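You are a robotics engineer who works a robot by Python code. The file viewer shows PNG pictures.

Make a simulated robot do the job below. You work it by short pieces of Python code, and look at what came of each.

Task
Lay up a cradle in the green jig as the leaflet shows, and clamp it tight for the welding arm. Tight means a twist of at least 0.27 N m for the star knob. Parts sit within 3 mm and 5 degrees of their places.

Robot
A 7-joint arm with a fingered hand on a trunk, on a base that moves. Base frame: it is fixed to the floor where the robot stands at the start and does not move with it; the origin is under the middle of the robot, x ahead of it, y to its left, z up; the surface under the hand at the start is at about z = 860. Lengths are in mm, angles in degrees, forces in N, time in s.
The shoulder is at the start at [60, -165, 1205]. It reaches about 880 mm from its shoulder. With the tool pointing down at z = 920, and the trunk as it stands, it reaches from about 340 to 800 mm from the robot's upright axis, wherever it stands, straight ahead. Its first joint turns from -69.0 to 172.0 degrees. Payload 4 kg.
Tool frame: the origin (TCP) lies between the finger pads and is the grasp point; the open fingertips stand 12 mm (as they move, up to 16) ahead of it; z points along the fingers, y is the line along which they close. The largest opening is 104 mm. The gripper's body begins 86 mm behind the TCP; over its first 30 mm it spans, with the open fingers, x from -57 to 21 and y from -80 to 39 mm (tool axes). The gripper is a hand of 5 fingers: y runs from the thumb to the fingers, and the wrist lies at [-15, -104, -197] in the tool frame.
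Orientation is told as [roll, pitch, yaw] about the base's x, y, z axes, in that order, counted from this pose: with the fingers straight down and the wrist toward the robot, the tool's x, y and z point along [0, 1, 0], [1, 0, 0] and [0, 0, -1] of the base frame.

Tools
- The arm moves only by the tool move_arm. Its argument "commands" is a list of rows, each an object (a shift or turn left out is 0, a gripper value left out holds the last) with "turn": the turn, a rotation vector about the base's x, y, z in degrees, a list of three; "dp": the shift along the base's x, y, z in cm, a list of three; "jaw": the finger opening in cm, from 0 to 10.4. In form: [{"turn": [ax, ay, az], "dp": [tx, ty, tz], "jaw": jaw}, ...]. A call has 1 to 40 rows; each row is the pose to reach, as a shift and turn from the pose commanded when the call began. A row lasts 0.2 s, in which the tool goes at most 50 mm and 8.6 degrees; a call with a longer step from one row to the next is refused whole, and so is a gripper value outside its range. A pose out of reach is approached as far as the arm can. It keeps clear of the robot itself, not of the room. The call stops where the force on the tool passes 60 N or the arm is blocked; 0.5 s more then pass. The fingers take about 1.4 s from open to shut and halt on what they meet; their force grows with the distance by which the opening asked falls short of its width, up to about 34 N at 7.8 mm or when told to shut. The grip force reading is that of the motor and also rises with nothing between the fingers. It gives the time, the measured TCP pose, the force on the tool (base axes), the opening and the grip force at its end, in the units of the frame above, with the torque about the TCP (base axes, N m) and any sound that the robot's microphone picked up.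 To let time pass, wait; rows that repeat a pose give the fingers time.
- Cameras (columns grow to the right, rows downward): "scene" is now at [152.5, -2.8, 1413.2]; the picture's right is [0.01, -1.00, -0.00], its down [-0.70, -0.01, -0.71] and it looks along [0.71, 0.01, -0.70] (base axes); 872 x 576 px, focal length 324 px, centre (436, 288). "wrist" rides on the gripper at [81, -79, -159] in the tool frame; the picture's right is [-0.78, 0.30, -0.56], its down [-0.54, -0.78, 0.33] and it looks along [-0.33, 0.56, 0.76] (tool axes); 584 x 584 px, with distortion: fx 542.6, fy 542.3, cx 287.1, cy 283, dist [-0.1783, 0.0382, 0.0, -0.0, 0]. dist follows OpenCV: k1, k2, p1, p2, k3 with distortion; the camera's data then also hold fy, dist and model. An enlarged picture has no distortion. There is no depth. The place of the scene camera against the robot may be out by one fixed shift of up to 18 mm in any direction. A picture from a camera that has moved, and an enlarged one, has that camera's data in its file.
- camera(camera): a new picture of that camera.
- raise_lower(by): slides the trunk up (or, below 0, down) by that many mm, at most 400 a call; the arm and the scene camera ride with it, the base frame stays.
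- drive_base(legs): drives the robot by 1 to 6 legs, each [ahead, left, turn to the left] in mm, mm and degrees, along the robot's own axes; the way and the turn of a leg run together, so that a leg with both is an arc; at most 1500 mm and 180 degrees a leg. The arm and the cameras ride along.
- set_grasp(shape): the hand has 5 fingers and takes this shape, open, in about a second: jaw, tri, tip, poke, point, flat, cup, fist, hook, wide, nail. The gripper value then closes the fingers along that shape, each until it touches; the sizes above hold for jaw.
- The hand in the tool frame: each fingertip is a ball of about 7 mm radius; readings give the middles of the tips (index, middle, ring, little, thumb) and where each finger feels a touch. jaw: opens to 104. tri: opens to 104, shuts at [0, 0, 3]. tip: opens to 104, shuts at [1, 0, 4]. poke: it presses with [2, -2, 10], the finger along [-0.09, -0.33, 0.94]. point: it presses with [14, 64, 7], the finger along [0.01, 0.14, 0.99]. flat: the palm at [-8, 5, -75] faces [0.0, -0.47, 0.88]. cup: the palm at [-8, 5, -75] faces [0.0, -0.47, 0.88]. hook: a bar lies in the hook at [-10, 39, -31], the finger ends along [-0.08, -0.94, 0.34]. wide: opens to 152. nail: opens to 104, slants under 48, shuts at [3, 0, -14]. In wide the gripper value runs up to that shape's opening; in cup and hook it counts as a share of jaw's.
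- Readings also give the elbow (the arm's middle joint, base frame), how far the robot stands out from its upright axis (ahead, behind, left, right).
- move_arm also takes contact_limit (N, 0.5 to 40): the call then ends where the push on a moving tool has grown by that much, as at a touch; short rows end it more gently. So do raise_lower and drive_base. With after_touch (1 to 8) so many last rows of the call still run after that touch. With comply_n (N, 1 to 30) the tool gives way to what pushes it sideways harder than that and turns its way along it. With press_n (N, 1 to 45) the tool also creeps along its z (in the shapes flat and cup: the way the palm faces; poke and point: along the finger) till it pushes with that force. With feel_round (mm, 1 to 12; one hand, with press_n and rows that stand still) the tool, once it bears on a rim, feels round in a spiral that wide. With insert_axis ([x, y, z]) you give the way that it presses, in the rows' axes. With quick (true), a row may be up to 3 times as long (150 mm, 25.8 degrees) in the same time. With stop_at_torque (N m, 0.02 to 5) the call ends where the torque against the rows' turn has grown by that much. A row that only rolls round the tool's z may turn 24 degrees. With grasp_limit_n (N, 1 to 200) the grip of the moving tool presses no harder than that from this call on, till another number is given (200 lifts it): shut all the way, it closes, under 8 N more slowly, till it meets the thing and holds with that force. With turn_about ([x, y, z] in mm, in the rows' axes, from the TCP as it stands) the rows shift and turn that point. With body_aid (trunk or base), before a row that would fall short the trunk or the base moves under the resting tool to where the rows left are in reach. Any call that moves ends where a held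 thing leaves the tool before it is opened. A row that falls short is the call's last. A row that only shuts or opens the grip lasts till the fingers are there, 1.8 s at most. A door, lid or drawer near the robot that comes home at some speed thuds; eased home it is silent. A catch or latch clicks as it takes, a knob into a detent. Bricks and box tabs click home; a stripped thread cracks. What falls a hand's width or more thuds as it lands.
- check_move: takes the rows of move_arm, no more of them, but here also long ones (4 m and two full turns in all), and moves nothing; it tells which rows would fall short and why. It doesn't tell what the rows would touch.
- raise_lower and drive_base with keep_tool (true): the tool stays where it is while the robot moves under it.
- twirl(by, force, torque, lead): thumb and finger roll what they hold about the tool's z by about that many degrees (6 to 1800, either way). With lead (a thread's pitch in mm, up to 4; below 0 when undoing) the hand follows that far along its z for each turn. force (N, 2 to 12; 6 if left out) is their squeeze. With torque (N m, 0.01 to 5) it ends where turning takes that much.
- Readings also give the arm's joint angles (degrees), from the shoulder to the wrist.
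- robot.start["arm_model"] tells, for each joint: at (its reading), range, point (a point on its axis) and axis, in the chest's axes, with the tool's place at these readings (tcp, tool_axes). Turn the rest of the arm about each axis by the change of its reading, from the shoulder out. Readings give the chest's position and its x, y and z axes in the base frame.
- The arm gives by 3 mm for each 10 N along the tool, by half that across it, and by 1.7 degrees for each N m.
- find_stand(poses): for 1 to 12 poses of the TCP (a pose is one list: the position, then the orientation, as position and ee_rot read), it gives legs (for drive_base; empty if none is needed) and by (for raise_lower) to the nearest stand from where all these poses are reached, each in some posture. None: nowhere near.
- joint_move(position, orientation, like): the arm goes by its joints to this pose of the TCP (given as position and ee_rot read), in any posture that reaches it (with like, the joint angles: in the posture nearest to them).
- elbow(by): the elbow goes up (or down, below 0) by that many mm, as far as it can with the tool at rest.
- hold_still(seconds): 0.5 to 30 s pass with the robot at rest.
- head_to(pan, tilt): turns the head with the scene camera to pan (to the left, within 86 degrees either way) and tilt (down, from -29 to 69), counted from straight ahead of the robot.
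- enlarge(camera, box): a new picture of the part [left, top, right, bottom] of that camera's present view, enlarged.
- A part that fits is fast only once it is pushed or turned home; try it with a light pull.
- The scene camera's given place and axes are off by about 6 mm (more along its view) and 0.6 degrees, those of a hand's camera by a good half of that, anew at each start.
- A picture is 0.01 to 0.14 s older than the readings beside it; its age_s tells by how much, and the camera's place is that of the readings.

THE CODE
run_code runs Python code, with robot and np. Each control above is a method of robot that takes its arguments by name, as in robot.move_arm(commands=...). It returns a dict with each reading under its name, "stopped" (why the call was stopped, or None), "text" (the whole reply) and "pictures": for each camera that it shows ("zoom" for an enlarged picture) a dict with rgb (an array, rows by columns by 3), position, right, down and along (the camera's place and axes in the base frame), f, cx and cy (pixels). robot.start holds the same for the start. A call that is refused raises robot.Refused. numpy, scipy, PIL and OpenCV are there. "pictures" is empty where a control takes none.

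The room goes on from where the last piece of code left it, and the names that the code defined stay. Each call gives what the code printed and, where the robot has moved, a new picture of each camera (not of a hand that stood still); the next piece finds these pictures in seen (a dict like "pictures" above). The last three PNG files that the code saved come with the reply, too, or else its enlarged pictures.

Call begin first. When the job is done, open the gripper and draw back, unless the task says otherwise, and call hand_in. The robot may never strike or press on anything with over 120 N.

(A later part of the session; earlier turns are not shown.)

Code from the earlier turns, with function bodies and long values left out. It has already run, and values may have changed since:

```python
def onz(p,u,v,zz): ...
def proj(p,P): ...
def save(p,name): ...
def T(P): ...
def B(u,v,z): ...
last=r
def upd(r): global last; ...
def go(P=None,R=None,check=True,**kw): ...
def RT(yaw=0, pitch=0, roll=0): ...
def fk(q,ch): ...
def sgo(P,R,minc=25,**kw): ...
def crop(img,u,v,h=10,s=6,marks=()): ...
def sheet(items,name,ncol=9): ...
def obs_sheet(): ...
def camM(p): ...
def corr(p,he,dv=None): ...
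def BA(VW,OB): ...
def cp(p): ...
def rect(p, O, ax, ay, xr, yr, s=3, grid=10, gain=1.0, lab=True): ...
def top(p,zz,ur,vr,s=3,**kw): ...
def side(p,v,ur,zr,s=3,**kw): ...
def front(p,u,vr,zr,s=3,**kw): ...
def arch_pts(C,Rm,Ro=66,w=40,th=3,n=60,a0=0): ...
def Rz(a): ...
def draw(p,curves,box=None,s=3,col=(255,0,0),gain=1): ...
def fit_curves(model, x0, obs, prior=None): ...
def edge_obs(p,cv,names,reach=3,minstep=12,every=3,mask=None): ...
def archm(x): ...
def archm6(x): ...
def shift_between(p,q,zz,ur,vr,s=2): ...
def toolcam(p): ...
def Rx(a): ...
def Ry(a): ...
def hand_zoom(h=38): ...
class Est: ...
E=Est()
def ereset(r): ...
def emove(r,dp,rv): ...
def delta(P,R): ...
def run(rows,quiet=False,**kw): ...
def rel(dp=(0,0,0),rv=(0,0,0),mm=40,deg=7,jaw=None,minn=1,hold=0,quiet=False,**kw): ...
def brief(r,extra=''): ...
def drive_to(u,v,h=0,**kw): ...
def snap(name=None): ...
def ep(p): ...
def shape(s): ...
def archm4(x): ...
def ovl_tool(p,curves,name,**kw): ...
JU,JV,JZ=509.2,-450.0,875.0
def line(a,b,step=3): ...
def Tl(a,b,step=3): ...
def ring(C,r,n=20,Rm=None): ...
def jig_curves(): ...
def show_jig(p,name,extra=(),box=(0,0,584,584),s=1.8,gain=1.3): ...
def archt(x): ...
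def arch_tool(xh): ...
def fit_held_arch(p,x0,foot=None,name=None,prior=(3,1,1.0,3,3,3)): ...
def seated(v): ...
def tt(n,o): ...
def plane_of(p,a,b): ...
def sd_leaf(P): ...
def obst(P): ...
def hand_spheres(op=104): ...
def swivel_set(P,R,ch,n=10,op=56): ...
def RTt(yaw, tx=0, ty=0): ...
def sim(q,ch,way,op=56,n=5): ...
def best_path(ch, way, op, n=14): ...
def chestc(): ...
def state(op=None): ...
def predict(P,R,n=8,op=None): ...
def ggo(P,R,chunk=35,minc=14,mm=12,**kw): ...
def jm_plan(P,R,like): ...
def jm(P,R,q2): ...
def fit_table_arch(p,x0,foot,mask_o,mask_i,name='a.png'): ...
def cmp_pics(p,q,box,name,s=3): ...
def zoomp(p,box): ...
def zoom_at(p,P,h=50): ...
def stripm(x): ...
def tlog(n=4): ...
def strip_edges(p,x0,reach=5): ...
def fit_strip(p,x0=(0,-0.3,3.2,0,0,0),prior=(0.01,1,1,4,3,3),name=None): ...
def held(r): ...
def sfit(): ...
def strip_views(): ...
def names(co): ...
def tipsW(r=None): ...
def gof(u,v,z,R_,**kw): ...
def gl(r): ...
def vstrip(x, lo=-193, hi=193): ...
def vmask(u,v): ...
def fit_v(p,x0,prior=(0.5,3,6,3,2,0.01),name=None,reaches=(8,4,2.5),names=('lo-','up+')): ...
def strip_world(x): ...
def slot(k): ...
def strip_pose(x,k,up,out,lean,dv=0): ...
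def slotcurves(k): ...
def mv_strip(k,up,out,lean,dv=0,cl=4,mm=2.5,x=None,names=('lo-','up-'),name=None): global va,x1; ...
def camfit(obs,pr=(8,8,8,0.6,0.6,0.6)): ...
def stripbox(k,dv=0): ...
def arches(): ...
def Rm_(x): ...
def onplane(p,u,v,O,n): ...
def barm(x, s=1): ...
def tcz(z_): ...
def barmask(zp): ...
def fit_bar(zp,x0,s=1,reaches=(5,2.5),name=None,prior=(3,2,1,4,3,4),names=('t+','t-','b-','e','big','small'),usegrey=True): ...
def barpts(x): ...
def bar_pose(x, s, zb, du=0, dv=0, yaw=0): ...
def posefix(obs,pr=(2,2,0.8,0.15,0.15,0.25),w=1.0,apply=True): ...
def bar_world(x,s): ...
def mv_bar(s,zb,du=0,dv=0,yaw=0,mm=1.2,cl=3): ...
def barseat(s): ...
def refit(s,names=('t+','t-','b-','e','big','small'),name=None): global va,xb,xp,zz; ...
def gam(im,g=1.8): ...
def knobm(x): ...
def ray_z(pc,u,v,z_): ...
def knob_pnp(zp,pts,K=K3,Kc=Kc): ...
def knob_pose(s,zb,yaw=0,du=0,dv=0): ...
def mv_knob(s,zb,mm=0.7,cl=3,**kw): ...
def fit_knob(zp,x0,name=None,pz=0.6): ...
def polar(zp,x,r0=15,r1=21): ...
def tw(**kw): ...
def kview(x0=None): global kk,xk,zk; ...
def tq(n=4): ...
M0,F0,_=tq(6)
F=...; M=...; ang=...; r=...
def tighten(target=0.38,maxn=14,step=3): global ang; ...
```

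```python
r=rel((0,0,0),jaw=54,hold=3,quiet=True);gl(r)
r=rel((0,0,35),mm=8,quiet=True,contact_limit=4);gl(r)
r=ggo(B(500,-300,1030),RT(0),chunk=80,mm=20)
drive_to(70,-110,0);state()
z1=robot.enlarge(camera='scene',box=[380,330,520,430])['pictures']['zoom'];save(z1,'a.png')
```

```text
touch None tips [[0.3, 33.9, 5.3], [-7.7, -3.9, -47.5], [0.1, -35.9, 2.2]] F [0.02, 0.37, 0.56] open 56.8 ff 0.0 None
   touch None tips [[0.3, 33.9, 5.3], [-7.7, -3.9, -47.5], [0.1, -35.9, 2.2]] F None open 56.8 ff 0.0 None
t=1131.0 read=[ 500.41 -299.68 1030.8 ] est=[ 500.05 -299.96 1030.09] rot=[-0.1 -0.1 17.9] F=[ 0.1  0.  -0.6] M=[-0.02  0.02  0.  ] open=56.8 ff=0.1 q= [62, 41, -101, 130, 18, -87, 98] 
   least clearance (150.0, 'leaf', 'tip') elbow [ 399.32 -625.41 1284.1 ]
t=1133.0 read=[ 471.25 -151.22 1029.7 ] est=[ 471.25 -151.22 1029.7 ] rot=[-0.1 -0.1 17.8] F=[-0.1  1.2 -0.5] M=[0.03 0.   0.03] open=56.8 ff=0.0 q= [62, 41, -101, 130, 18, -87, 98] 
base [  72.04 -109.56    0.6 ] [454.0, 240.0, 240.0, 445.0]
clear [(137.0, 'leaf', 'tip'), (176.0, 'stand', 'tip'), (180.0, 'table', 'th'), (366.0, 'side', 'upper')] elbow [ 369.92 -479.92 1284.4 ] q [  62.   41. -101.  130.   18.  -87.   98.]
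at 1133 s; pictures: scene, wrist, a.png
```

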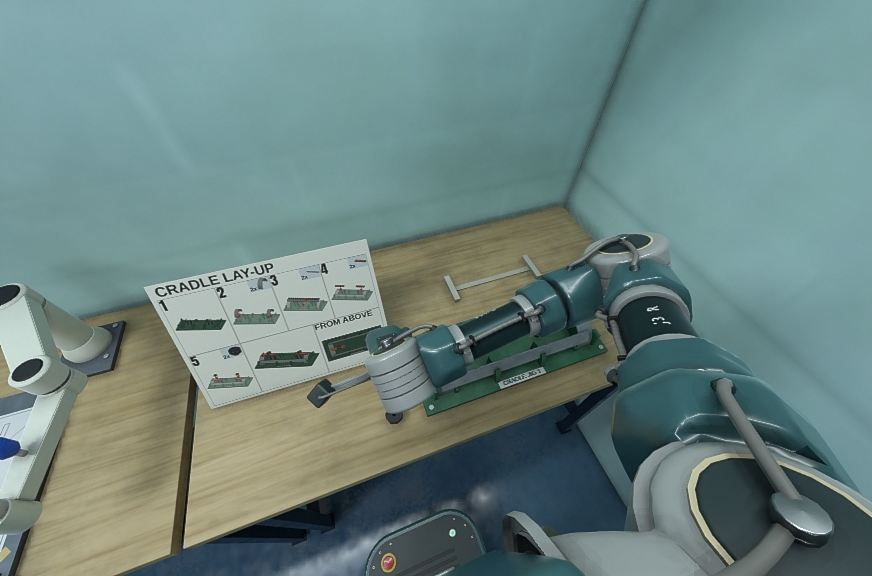

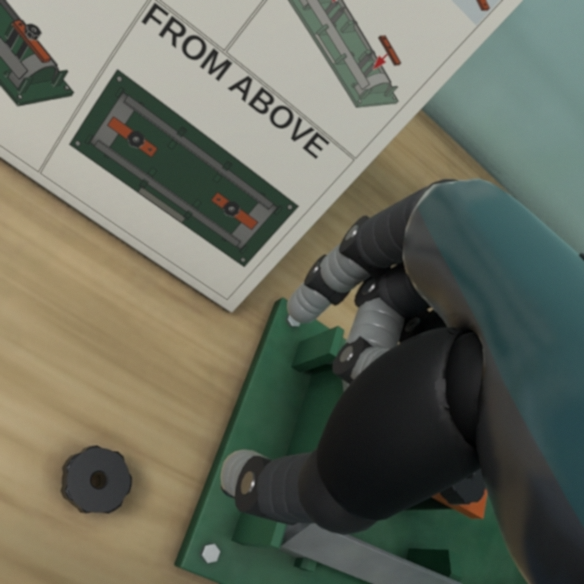

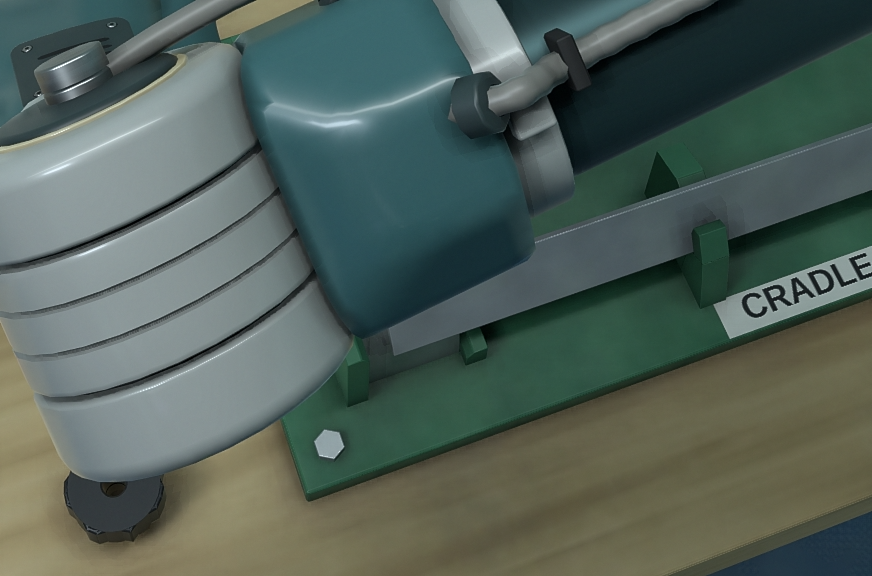

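```python
k1=snap();print(T(onz(ep(k1),98,480,885.8)))
Rk=RT(10)
ggo(B(433.5,-142,985),Rk,chunk=60,mm=20,jaw=52)
ggo(B(433.5,-142,915),Rk,chunk=50,mm=12)
k2=snap();zk2=zoom_at(k2,B(433.5,-142,880),70)
save(gam(top(ep(zk2),885.8,(408,458),(-167,-117),14,grid=5)),'a.png')
```

```text
[ 433.43 -142.51  885.8 ]
t=1135.9 read=[ 433.03 -141.63  984.4 ] est=[ 433.34 -141.87  984.79] rot=[ 0.2  0.2 28. ] F=[0.4 0.9 0.3] M=[-0.01 -0.03 -0.02] open=52.3 ff=0.1 q= [58, 41, -108, 129, 7, -79, 96] 
   least clearance (135.0, 'table', 'th') elbow [ 357.01 -479.13 1264.2 ]
t=1138.0 read=[ 431.7  -141.82  914.7 ] est=[ 433.1  -141.96  914.93] rot=[ 0.  -0.2 28.5] F=[-0.2 -0.3 -0.2] M=[ 0.01  0.03 -0.01] open=52.3 ff=0.0 q= [52, 39, -111, 119, 0, -72, 99] 
   least clearance (65.0, 'table', 'th') elbow [ 348.61 -467.61 1235.6 ]
at 1138 s; pictures: scene, wrist, a.png
```

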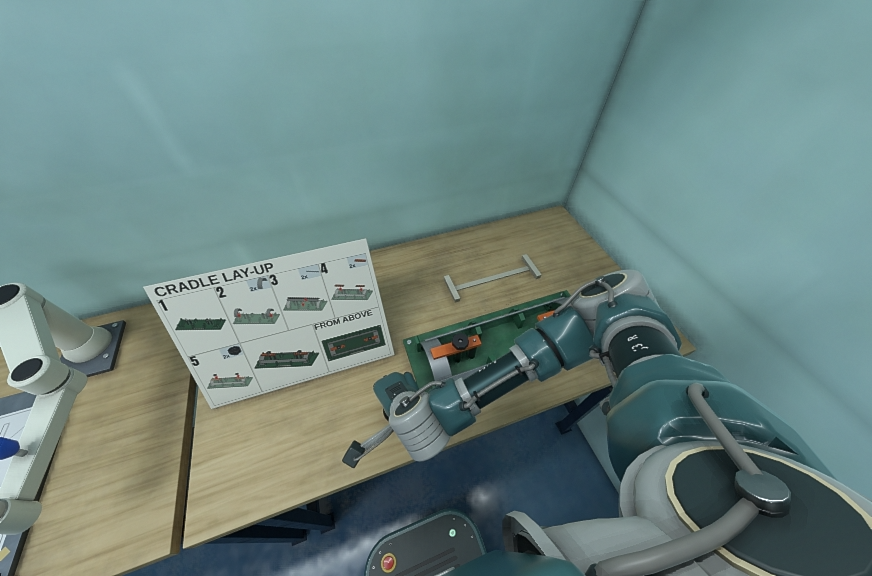

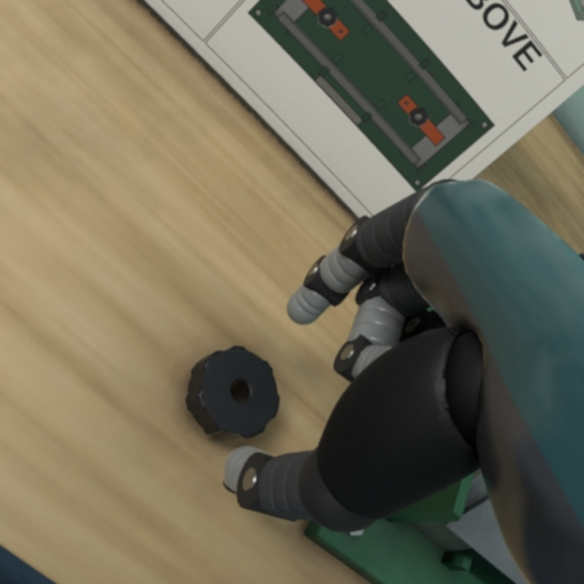

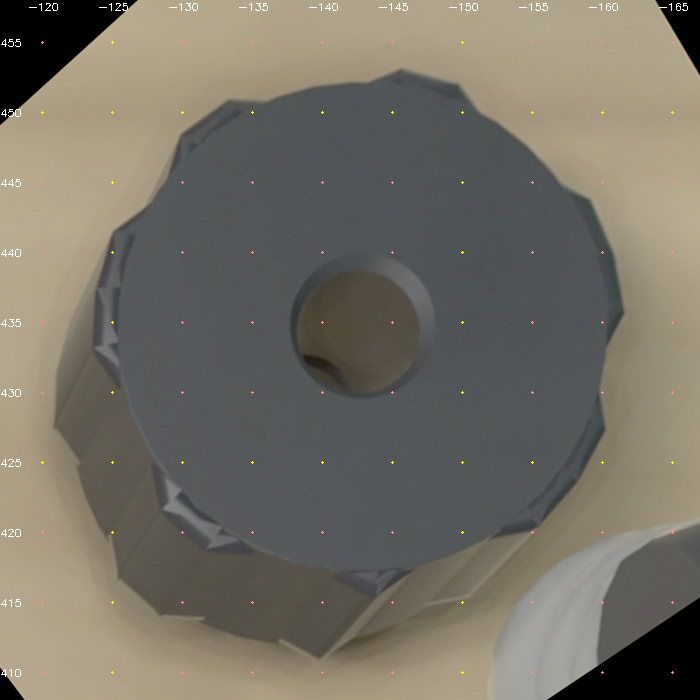

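```python
r=go(B(435.0,-143.0,897),Rk,mm=6,contact_limit=3,quiet=True)
r=go(B(435.0,-143.0,882.3),Rk,mm=4,contact_limit=3,quiet=True);brief(r)
k3=snap();zk3=zoomp(k3,[200,280,370,450]);xr=fit_knob(zk3,[0,-0.3,-3.5,0,0],name='a.png')
r=rel((0,0,0),jaw=0,hold=4,grasp_limit_n=7,quiet=True);gl(r)
r=rel((0,0,12),mm=3,hold=2,quiet=True);gl(r)
k4=snap();zk4=zoomp(k4,[200,280,370,450]);x4=fit_knob(zk4,xr,name='b.png')
```

```text
t=1140.9 read=[ 435.21 -142.35  883.1 ] est=[ 435.03 -142.89  882.43] rot=[ 0.1 -0.2 28.5] F=[ 0.8  0.2 -0.1] M=[0.02 0.01 0.01] open=52.3 ff=0.1 q= [49, 37, -112, 113, -3, -68, 100] 
fit [ 0.13 -0.95 -3.28  0.16 -0.06] rms 0.8 120 world [ 434.07 -142.93  885.71]
   touch [[-1.2, 17.5, 3.3], None, None, None, [0.0, -19.8, 2.3]] tips [[0.1, 20.7, 3.5], [-8.5, -3.6, -57.9], [0.1, -24.9, 2.8]] F [0.23, -0.06, 0.19] open 30.8 ff 6.6 None
   touch [[-0.9, 16.5, 4.4], None, None, None, [-0.9, -20.3, 4.1]] tips [[0.1, 20.7, 3.5], [-7.3, -2.0, -58.8], [0.1, -24.9, 2.8]] F [-0.09, -0.24, -0.1] open 30.7 ff 7.1 None
fit [-0.16 -1.66 -3.5  -0.48 -0.6 ] rms 0.79 115 world [ 433.51 -143.3   897.76]
at 1146 s; pictures: scene, wrist, a.png, b.png
```

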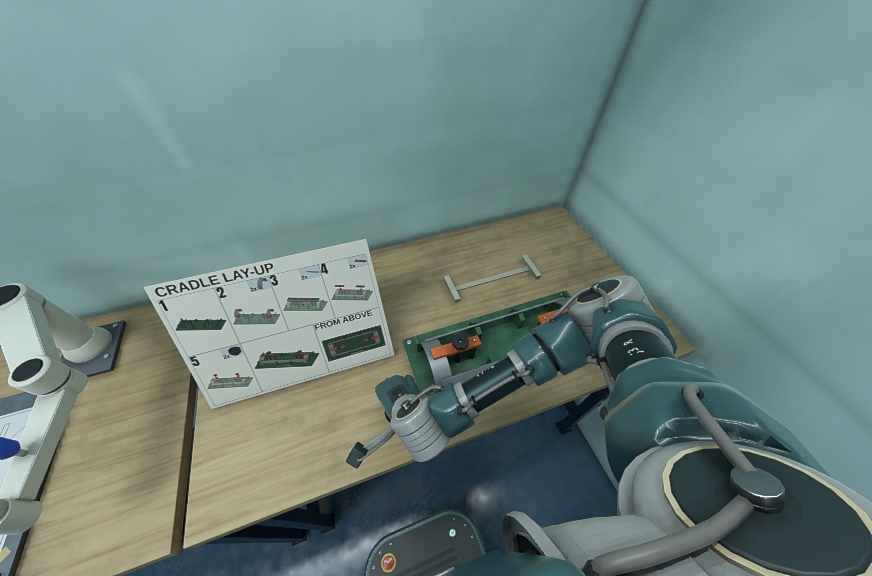

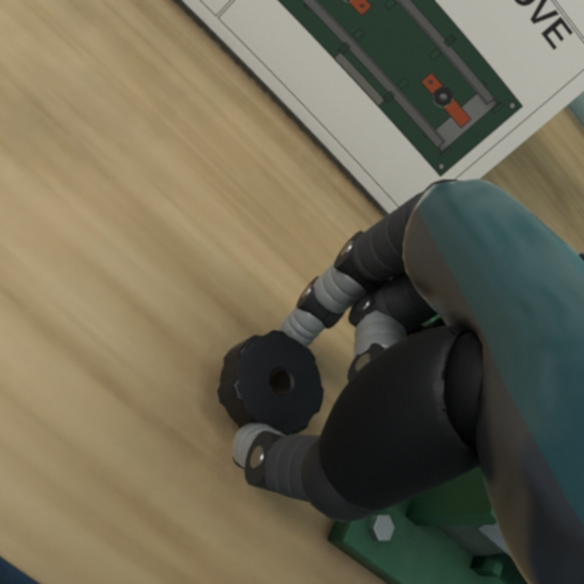

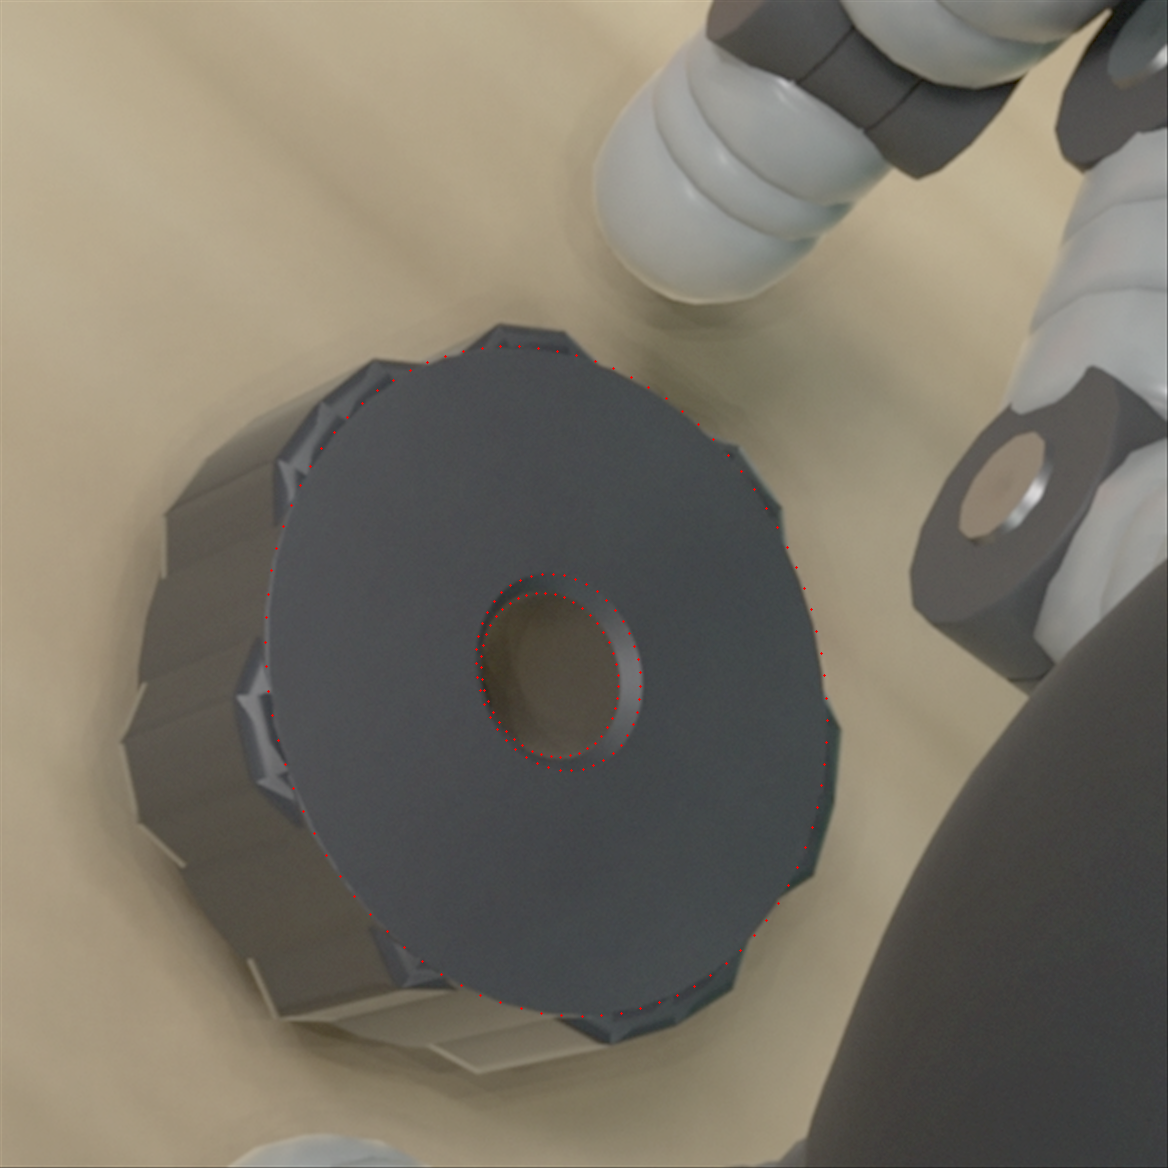

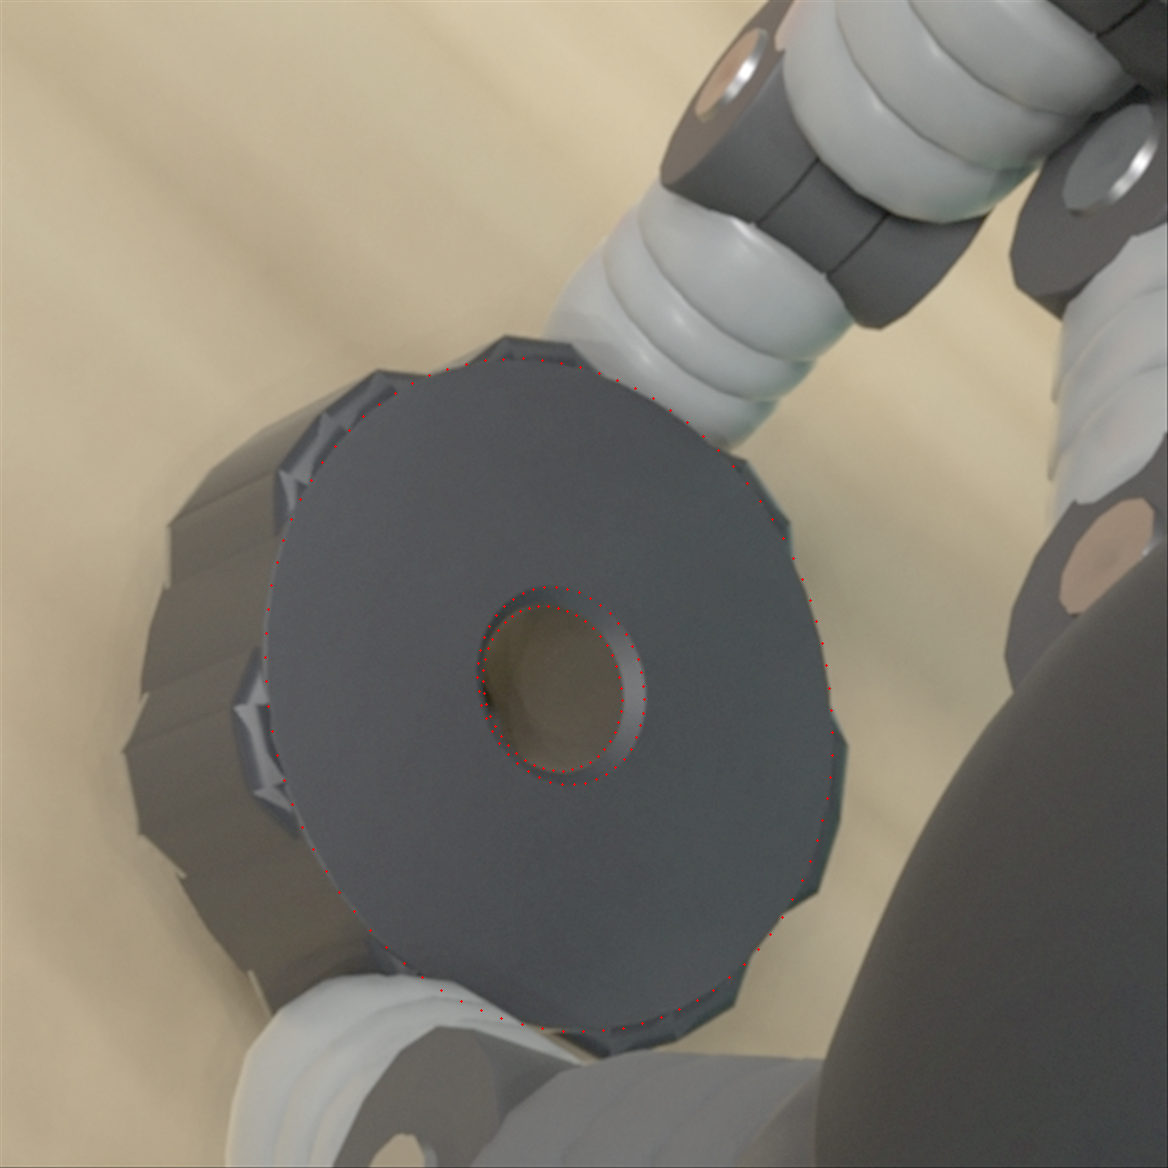

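```python
r=ggo(B(440,-143,1030),RT(5),chunk=70,mm=14);gl(r)
r=drive_to(75,-270,0);gl(r);state()
qq=np.array(last['joint angles'])
for x_ in sim(qq,chestc(),[(B(JU+25,-620,1025),RT(0)),(B(JU,-578,975),RT(0)),(B(JU,-578,975),RT(10)),(B(JU,-578,975),RT(-45))],op=40,n=8): print(x_)
r=ggo(B(JU+25,JV-127.8-42,1025),RT(0),chunk=80,mm=14)
r=go(B(JU+25,JV-127.8-42,1003),RT(0),mm=8,quiet=True);gl(r)
k5=snap();zk5=zoomp(k5,[200,280,370,450]);x5=fit_knob(zk5,x4,name='a.png')
qj=proj(ep(k5),B(JU,JV-115,960))[0];zj=zoomp(k5,[max(0,qj[0]-80),qj[1]-80,max(0,qj[0]-80)+160,qj[1]+80]);save(draw(ep(zj),[ring(B(JU,JV-127.8,969.3),3.1,16),ring(B(JU,JV-91.8,956.3),1.5,10)],box=np.array([0,0,584,584]),s=2),'b.png')
```

```text
t=1148.5 read=[ 440.5  -142.94 1030.2 ] est=[ 440.09 -142.99 1030.04] rot=[ 0.  0. 23.] F=[-0.5  0.1 -1.5] M=[-0.02  0.02 -0.05] open=30.8 ff=6.9 | touch: [[-1.3, 16.9, 3.7], None, None, None, [-0.2, -20.1, 3.2]] q= [61, 41, -103, 134, 14, -87, 97] 
   least clearance (112.0, 'table', 'th') elbow [ 365.13 -475.29 1276.4 ]
   touch [[-1.3, 16.9, 3.7], None, None, None, [-0.2, -20.1, 3.2]] tips [[0.1, 20.7, 3.5], [-7.3, -2.0, -58.8], [0.1, -24.9, 2.8]] F None open 30.8 ff 6.9 None
t=1150.6 read=[ 443.44 -304.43 1029.3 ] est=[ 443.44 -304.43 1029.3 ] rot=[ 0.1  0.2 22.8] F=[-0.3  0.8 -0.7] M=[ 0.03  0.01 -0.01] open=30.8 ff=6.8 | touch: [[-1.4, 16.7, 4.2], None, None, None, [0.5, -20.4, 2.0]] q= [61, 41, -103, 134, 14, -87, 97] 
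base [  72.97 -273.33    0.4 ] [415.0, 240.0, 240.0, 448.0]
   touch [[-1.4, 16.7, 4.2], None, None, None, [0.5, -20.4, 2.0]] tips [[0.1, 20.7, 3.5], [-7.3, -2.0, -58.8], [0.1, -24.9, 2.8]] F None open 30.8 ff 6.8 None
clear [(179.0, 'table', 'th'), (198.0, 'leaf', 'f'), (204.0, 'side', 'upper'), (225.0, 'stand', 'tip')] elbow [ 367.95 -638.74 1274.3 ] q [  61.   41. -103.  134.   14.  -87.   97.]
([(77.0, 'side', 'upper'), (175.0, 'table', 'th')], [72, 84, -106, 112, 36, -33, 60], [191, -770, 1388])
([(77.0, 'side', 'upper'), (125.0, 'table', 'th')], [63, 78, -107, 114, 16, -36, 80], [215, -764, 1367])
([(82.0, 'side', 'upper'), (125.0, 'table', 'th')], [66, 79, -110, 112, 21, -27, 68], [211, -765, 1372])
([(83.0, 'side', 'upper'), (125.0, 'table', 'th')], [59, 68, -101, 116, 22, -75, 117], [264, -741, 1332])
t=1158.2 read=[ 533.23 -620.51 1024.3 ] est=[ 533.97 -619.97 1024.83] rot=[ 0.1  0.1 18.5] F=[ 0.5 -0.3 -0.8] M=[ 0.01 -0.02  0.02] open=31.6 ff=6.8 | touch: [[0.1, 18.0, 3.9], None, None, None, [-0.1, -19.3, 3.2]] q= [67, 84, -101, 112, 36, -34, 60] 
   least clearance (73.0, 'side', 'upper') elbow [ 190.95 -771.05 1388.3 ]
   touch [[0.0, 17.5, 4.3], None, None, None, [0.8, -19.1, 2.5]] tips [[1.4, 22.2, 4.1], [-7.3, -2.0, -58.8], [-1.5, -24.7, 2.8]] F None open 31.6 ff 6.8 None
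fit [ 0.33 -0.96 -3.47 -0.26 -0.66] rms 0.43 98 world [ 533.09 -619.53 1006.38]
at 1160 s; pictures: scene, wrist, a.png, b.png
```

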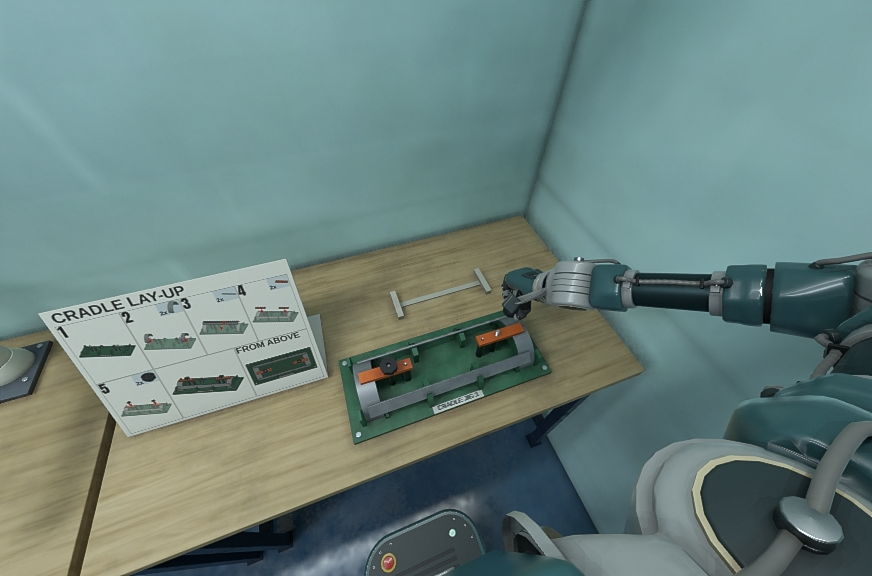

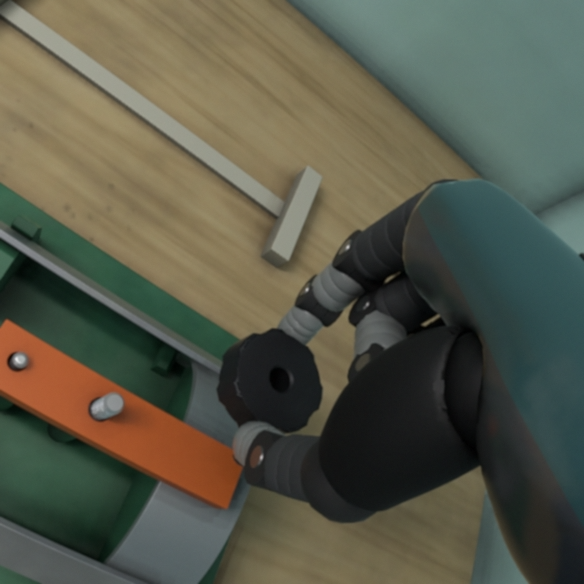

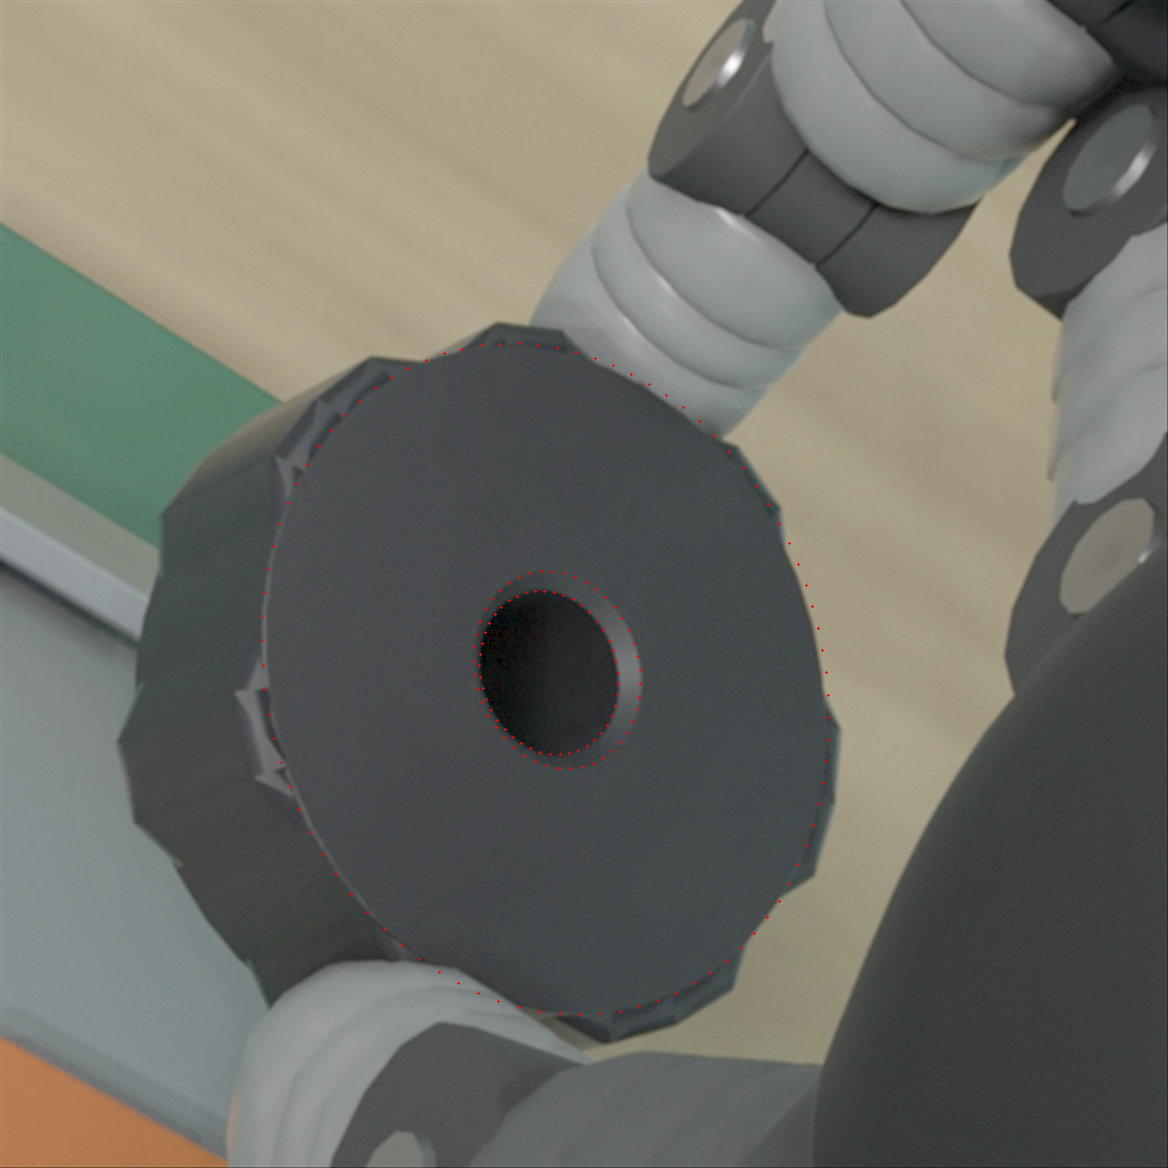

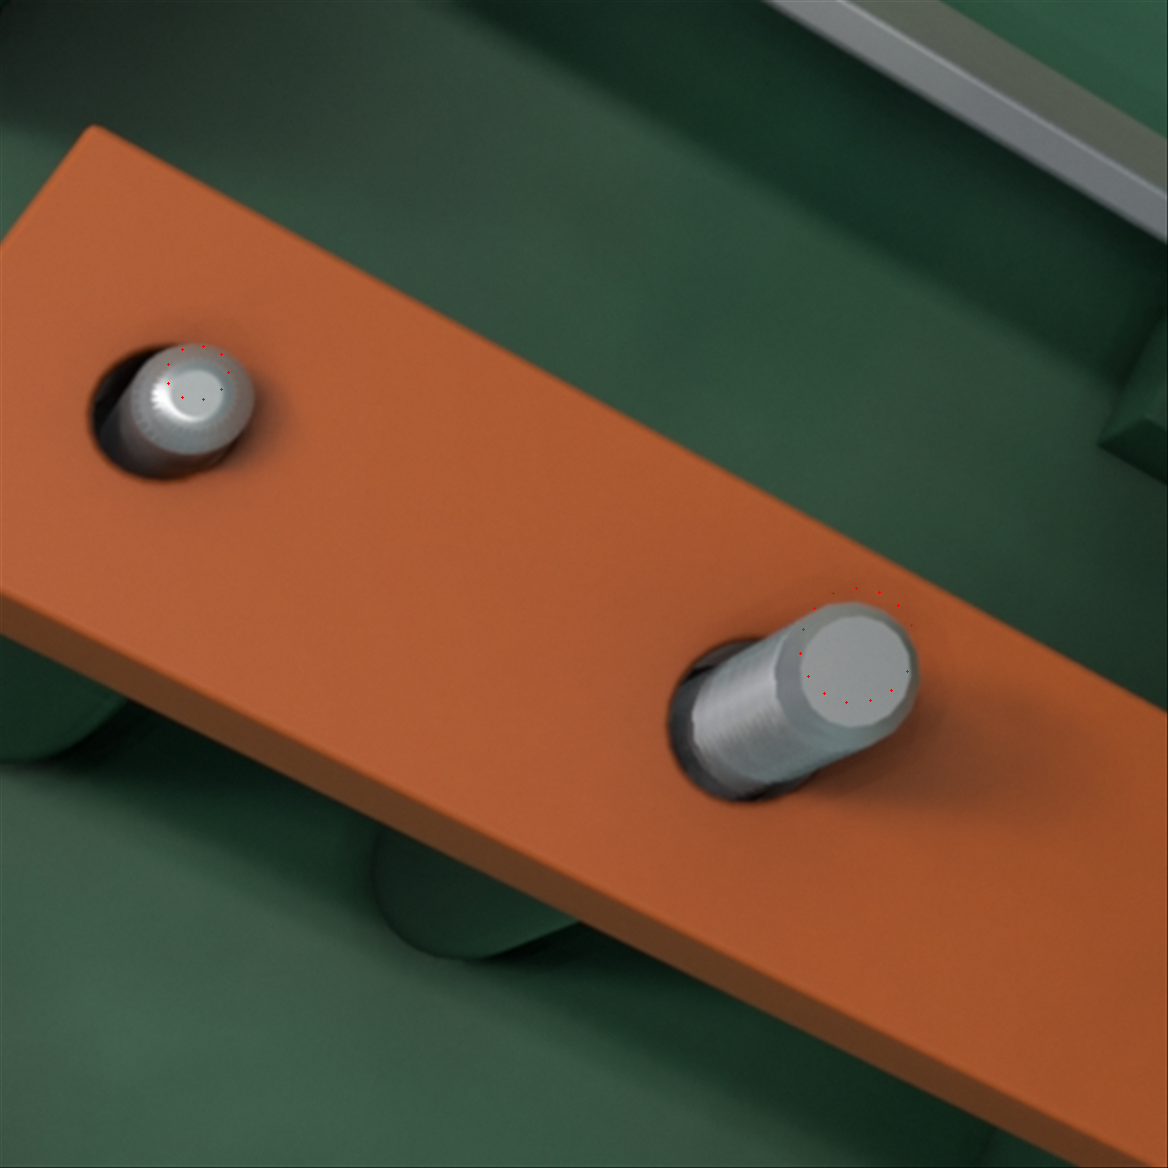

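```python
C=posefix([(zj,B(JU,JV-127.8,969.3),(428,335.5)),(zj,B(JU,JV-91.8,956.3),(98,197))],w=1.5)
ktop=np.array([0.28,-0.9,-3.45]);kax=np.array([0.004,-0.004,1.0])
Pt,Rt=knob_pose(-1,976,dv=-0.2);r=go(Pt,Rt,mm=8,quiet=True)
r=mv_knob(-1,971,mm=1.5,dv=-0.2)
for zb_ in (969,967.5,966,963,960,957.5,956,955,954,953.2,952.4,951.6):
    r=mv_knob(-1,zb_,dv=-0.2)
    if r['stopped'] or r['mean force'][2]>1.2: break
POL=[];kview([0.3,-0.9,-3.6,0,0])
```

```text
fix [ 1.27  0.65 -0.01] [-0.02  0.01  0.1 ] res [ 0.2 -0.8 -0.2  0.7]
zb 971 F [-0.1 -0.3 -0.2] M [-0.01  0.01  0.  ] None [ 510.18 -578.4   993.42] None [[-0.1, 16.8, 3.8], None, None, None, [0.5, -19.2, 2.3]]
zb 969 F [ 0.6 -0.3 -0.5] M [-0.01 -0.03 -0.02] None [ 510.18 -578.34  991.32] None [[-0.2, 17.4, 5.0], None, None, None, [0.6, -19.0, 2.5]]
zb 967.5 F [ 0.4 -0.3 -0.5] M [ 0.02  0.   -0.01] None [ 510.2  -578.38  989.85] None [[-0.6, 17.4, 4.1], None, None, None, [1.3, -19.0, 2.4]]
zb 966 F [-0.  -0.1 -0.7] M [ 0.02  0.02 -0.01] None [ 510.2  -578.38  988.35] None [[-0.3, 17.3, 4.0], None, None, None, [2.3, -19.7, 2.7]]
zb 963 F [-0.2  0.2 -0.7] M [ 0.02 -0.03  0.03] None [ 510.15 -578.44  985.37] None [[0.0, 16.6, 3.6], None, None, None, [0.7, -19.4, 2.3]]
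zb 960 F [ 0.1 -0.4 -0.2] M [ 0.   -0.02 -0.01] None [ 510.15 -578.44  982.33] None [[0.1, 17.1, 3.7], None, None, None, [0.3, -19.1, 2.8]]
zb 957.5 F [ 0.   0.2 -0.2] M [0.02 0.03 0.01] None [ 510.17 -578.37  979.92] None [[-0.3, 17.5, 3.5], None, None, None, [-0.1, -19.5, 3.2]]
zb 956 F [ 0.3  0.1 -0.3] M [ 0.02 -0.02 -0.02] None [ 510.2  -578.38  978.35] None [[-1.2, 16.6, 3.8], None, None, None, [1.5, -19.9, 3.2]]
zb 955 F [ 0.4 -0.5 -0.5] M [ 0.01 -0.07  0.04] None [ 510.2  -578.38  977.35] None [[-0.3, 16.8, 3.8], None, None, None, [0.7, -20.5, 2.9]]
zb 954 F [-0.4  0.7  1.7] M [ 0.01 -0.04 -0.03] None [ 510.2  -578.38  976.35] None [[-1.3, 16.2, 4.6], None, None, None, [0.0, -20.1, 2.9]]
fit [ 0.11 -2.17 -4.68 -0.22 -0.24] rms 0.4 91 world [ 508.03 -578.27  981.03]
at 1175 s; pictures: scene, wrist, b.png, a.png
```

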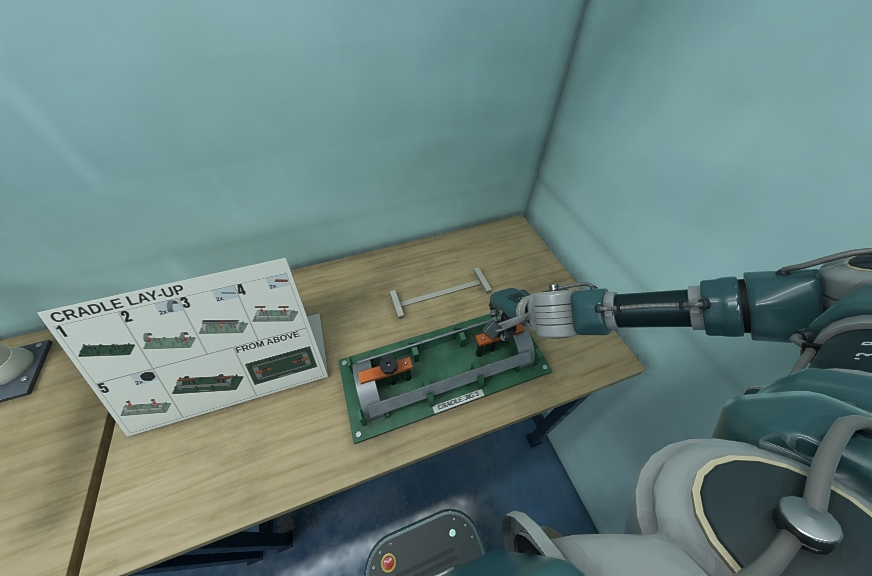

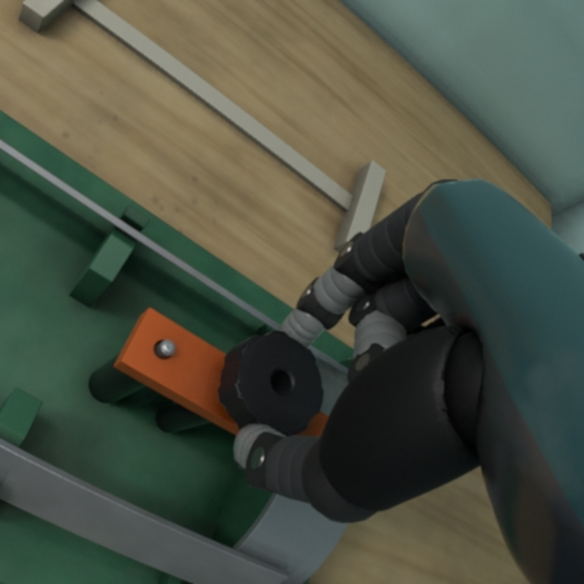

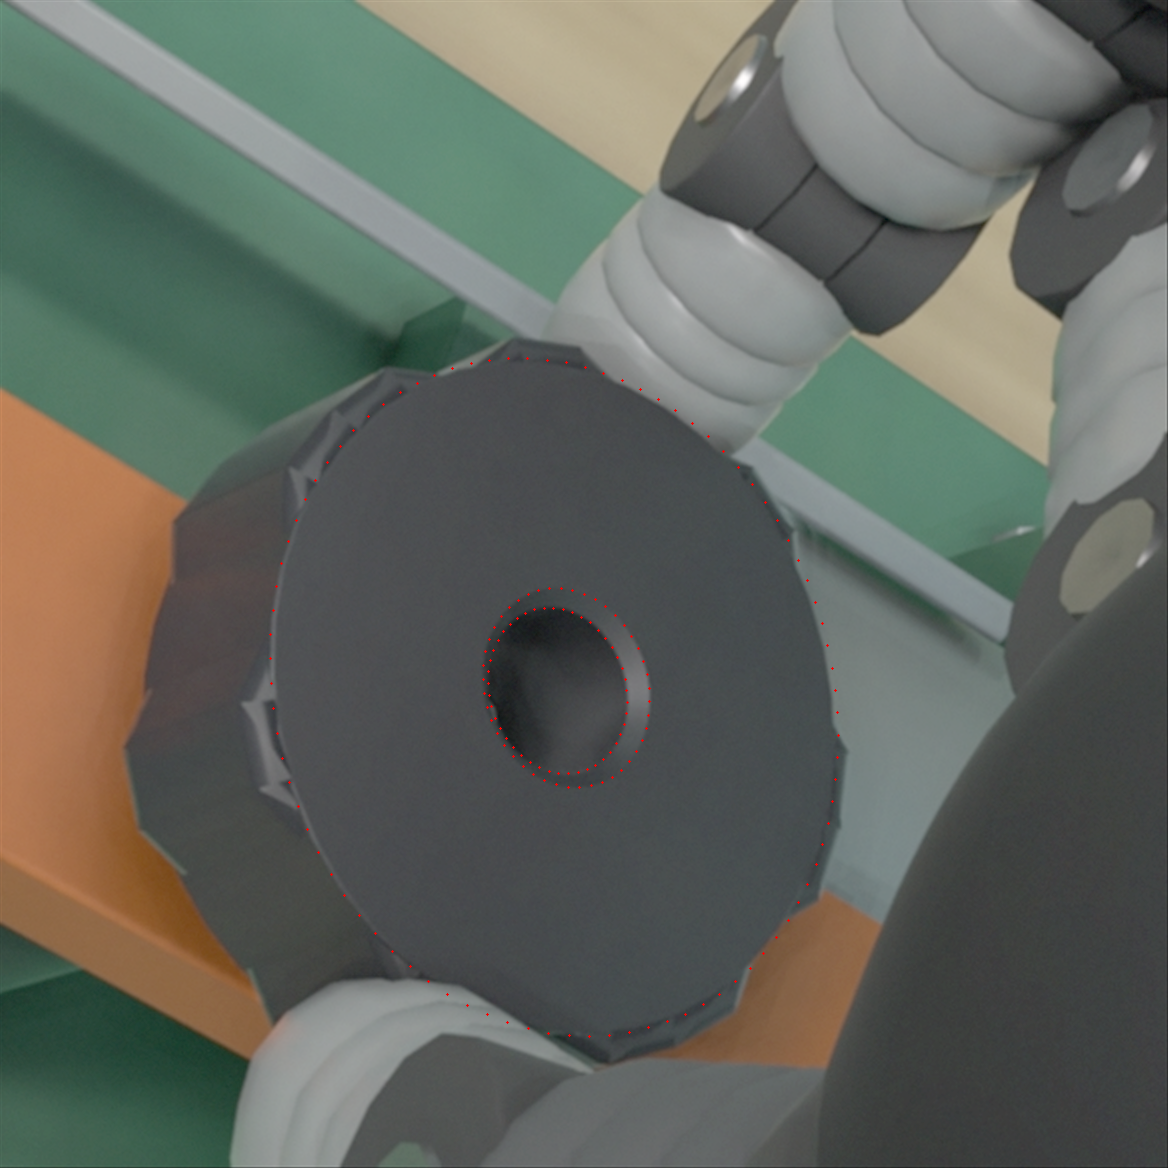

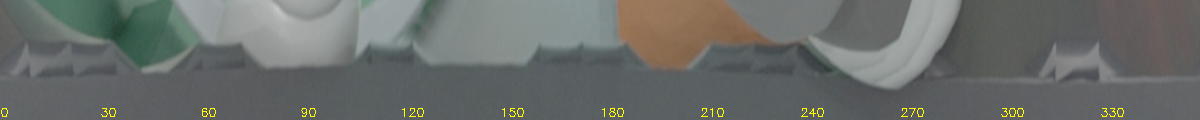

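```python
r=rel(E.R@np.array([0,-0.5,0.4]),hold=2,quiet=True);gl(r)
r=tw(by=360,force=6,torque=0.1,lead=1.25)
kview([0,-1,-4,0,0])
```

```text
touch [[-1.0, 17.4, 4.4], None, None, None, [0.3, -20.0, 3.4]] tips [[-0.3, 22.5, 3.7], [-7.3, -2.0, -58.8], [0.1, -25.6, 2.6]] F [0.39, 0.63, 1.79] open 30.4 ff 7.2 None
{'stopped': None, 'time_s': 1198.3, 'position': [663.6, -390.4, 974.8], 'ee_rot': [0.1, 0.1, 18.0], 'ft_force': [1.5, 0.2, -0.4], 'ft_torque': [0.0, 0.04, 0.01], 'opening': 31.1, 'finger_force': 0.1, 'fingers rolled': 362.0, 'strokes': 11} [ 507.46 -579.02  974.8 ]
fit [-0.54 -0.99 -4.12 -0.3  -0.41] rms 0.51 90 world [ 506.47 -579.56  978.92]
at 1199 s; pictures: scene, wrist, b.png, a.png
```

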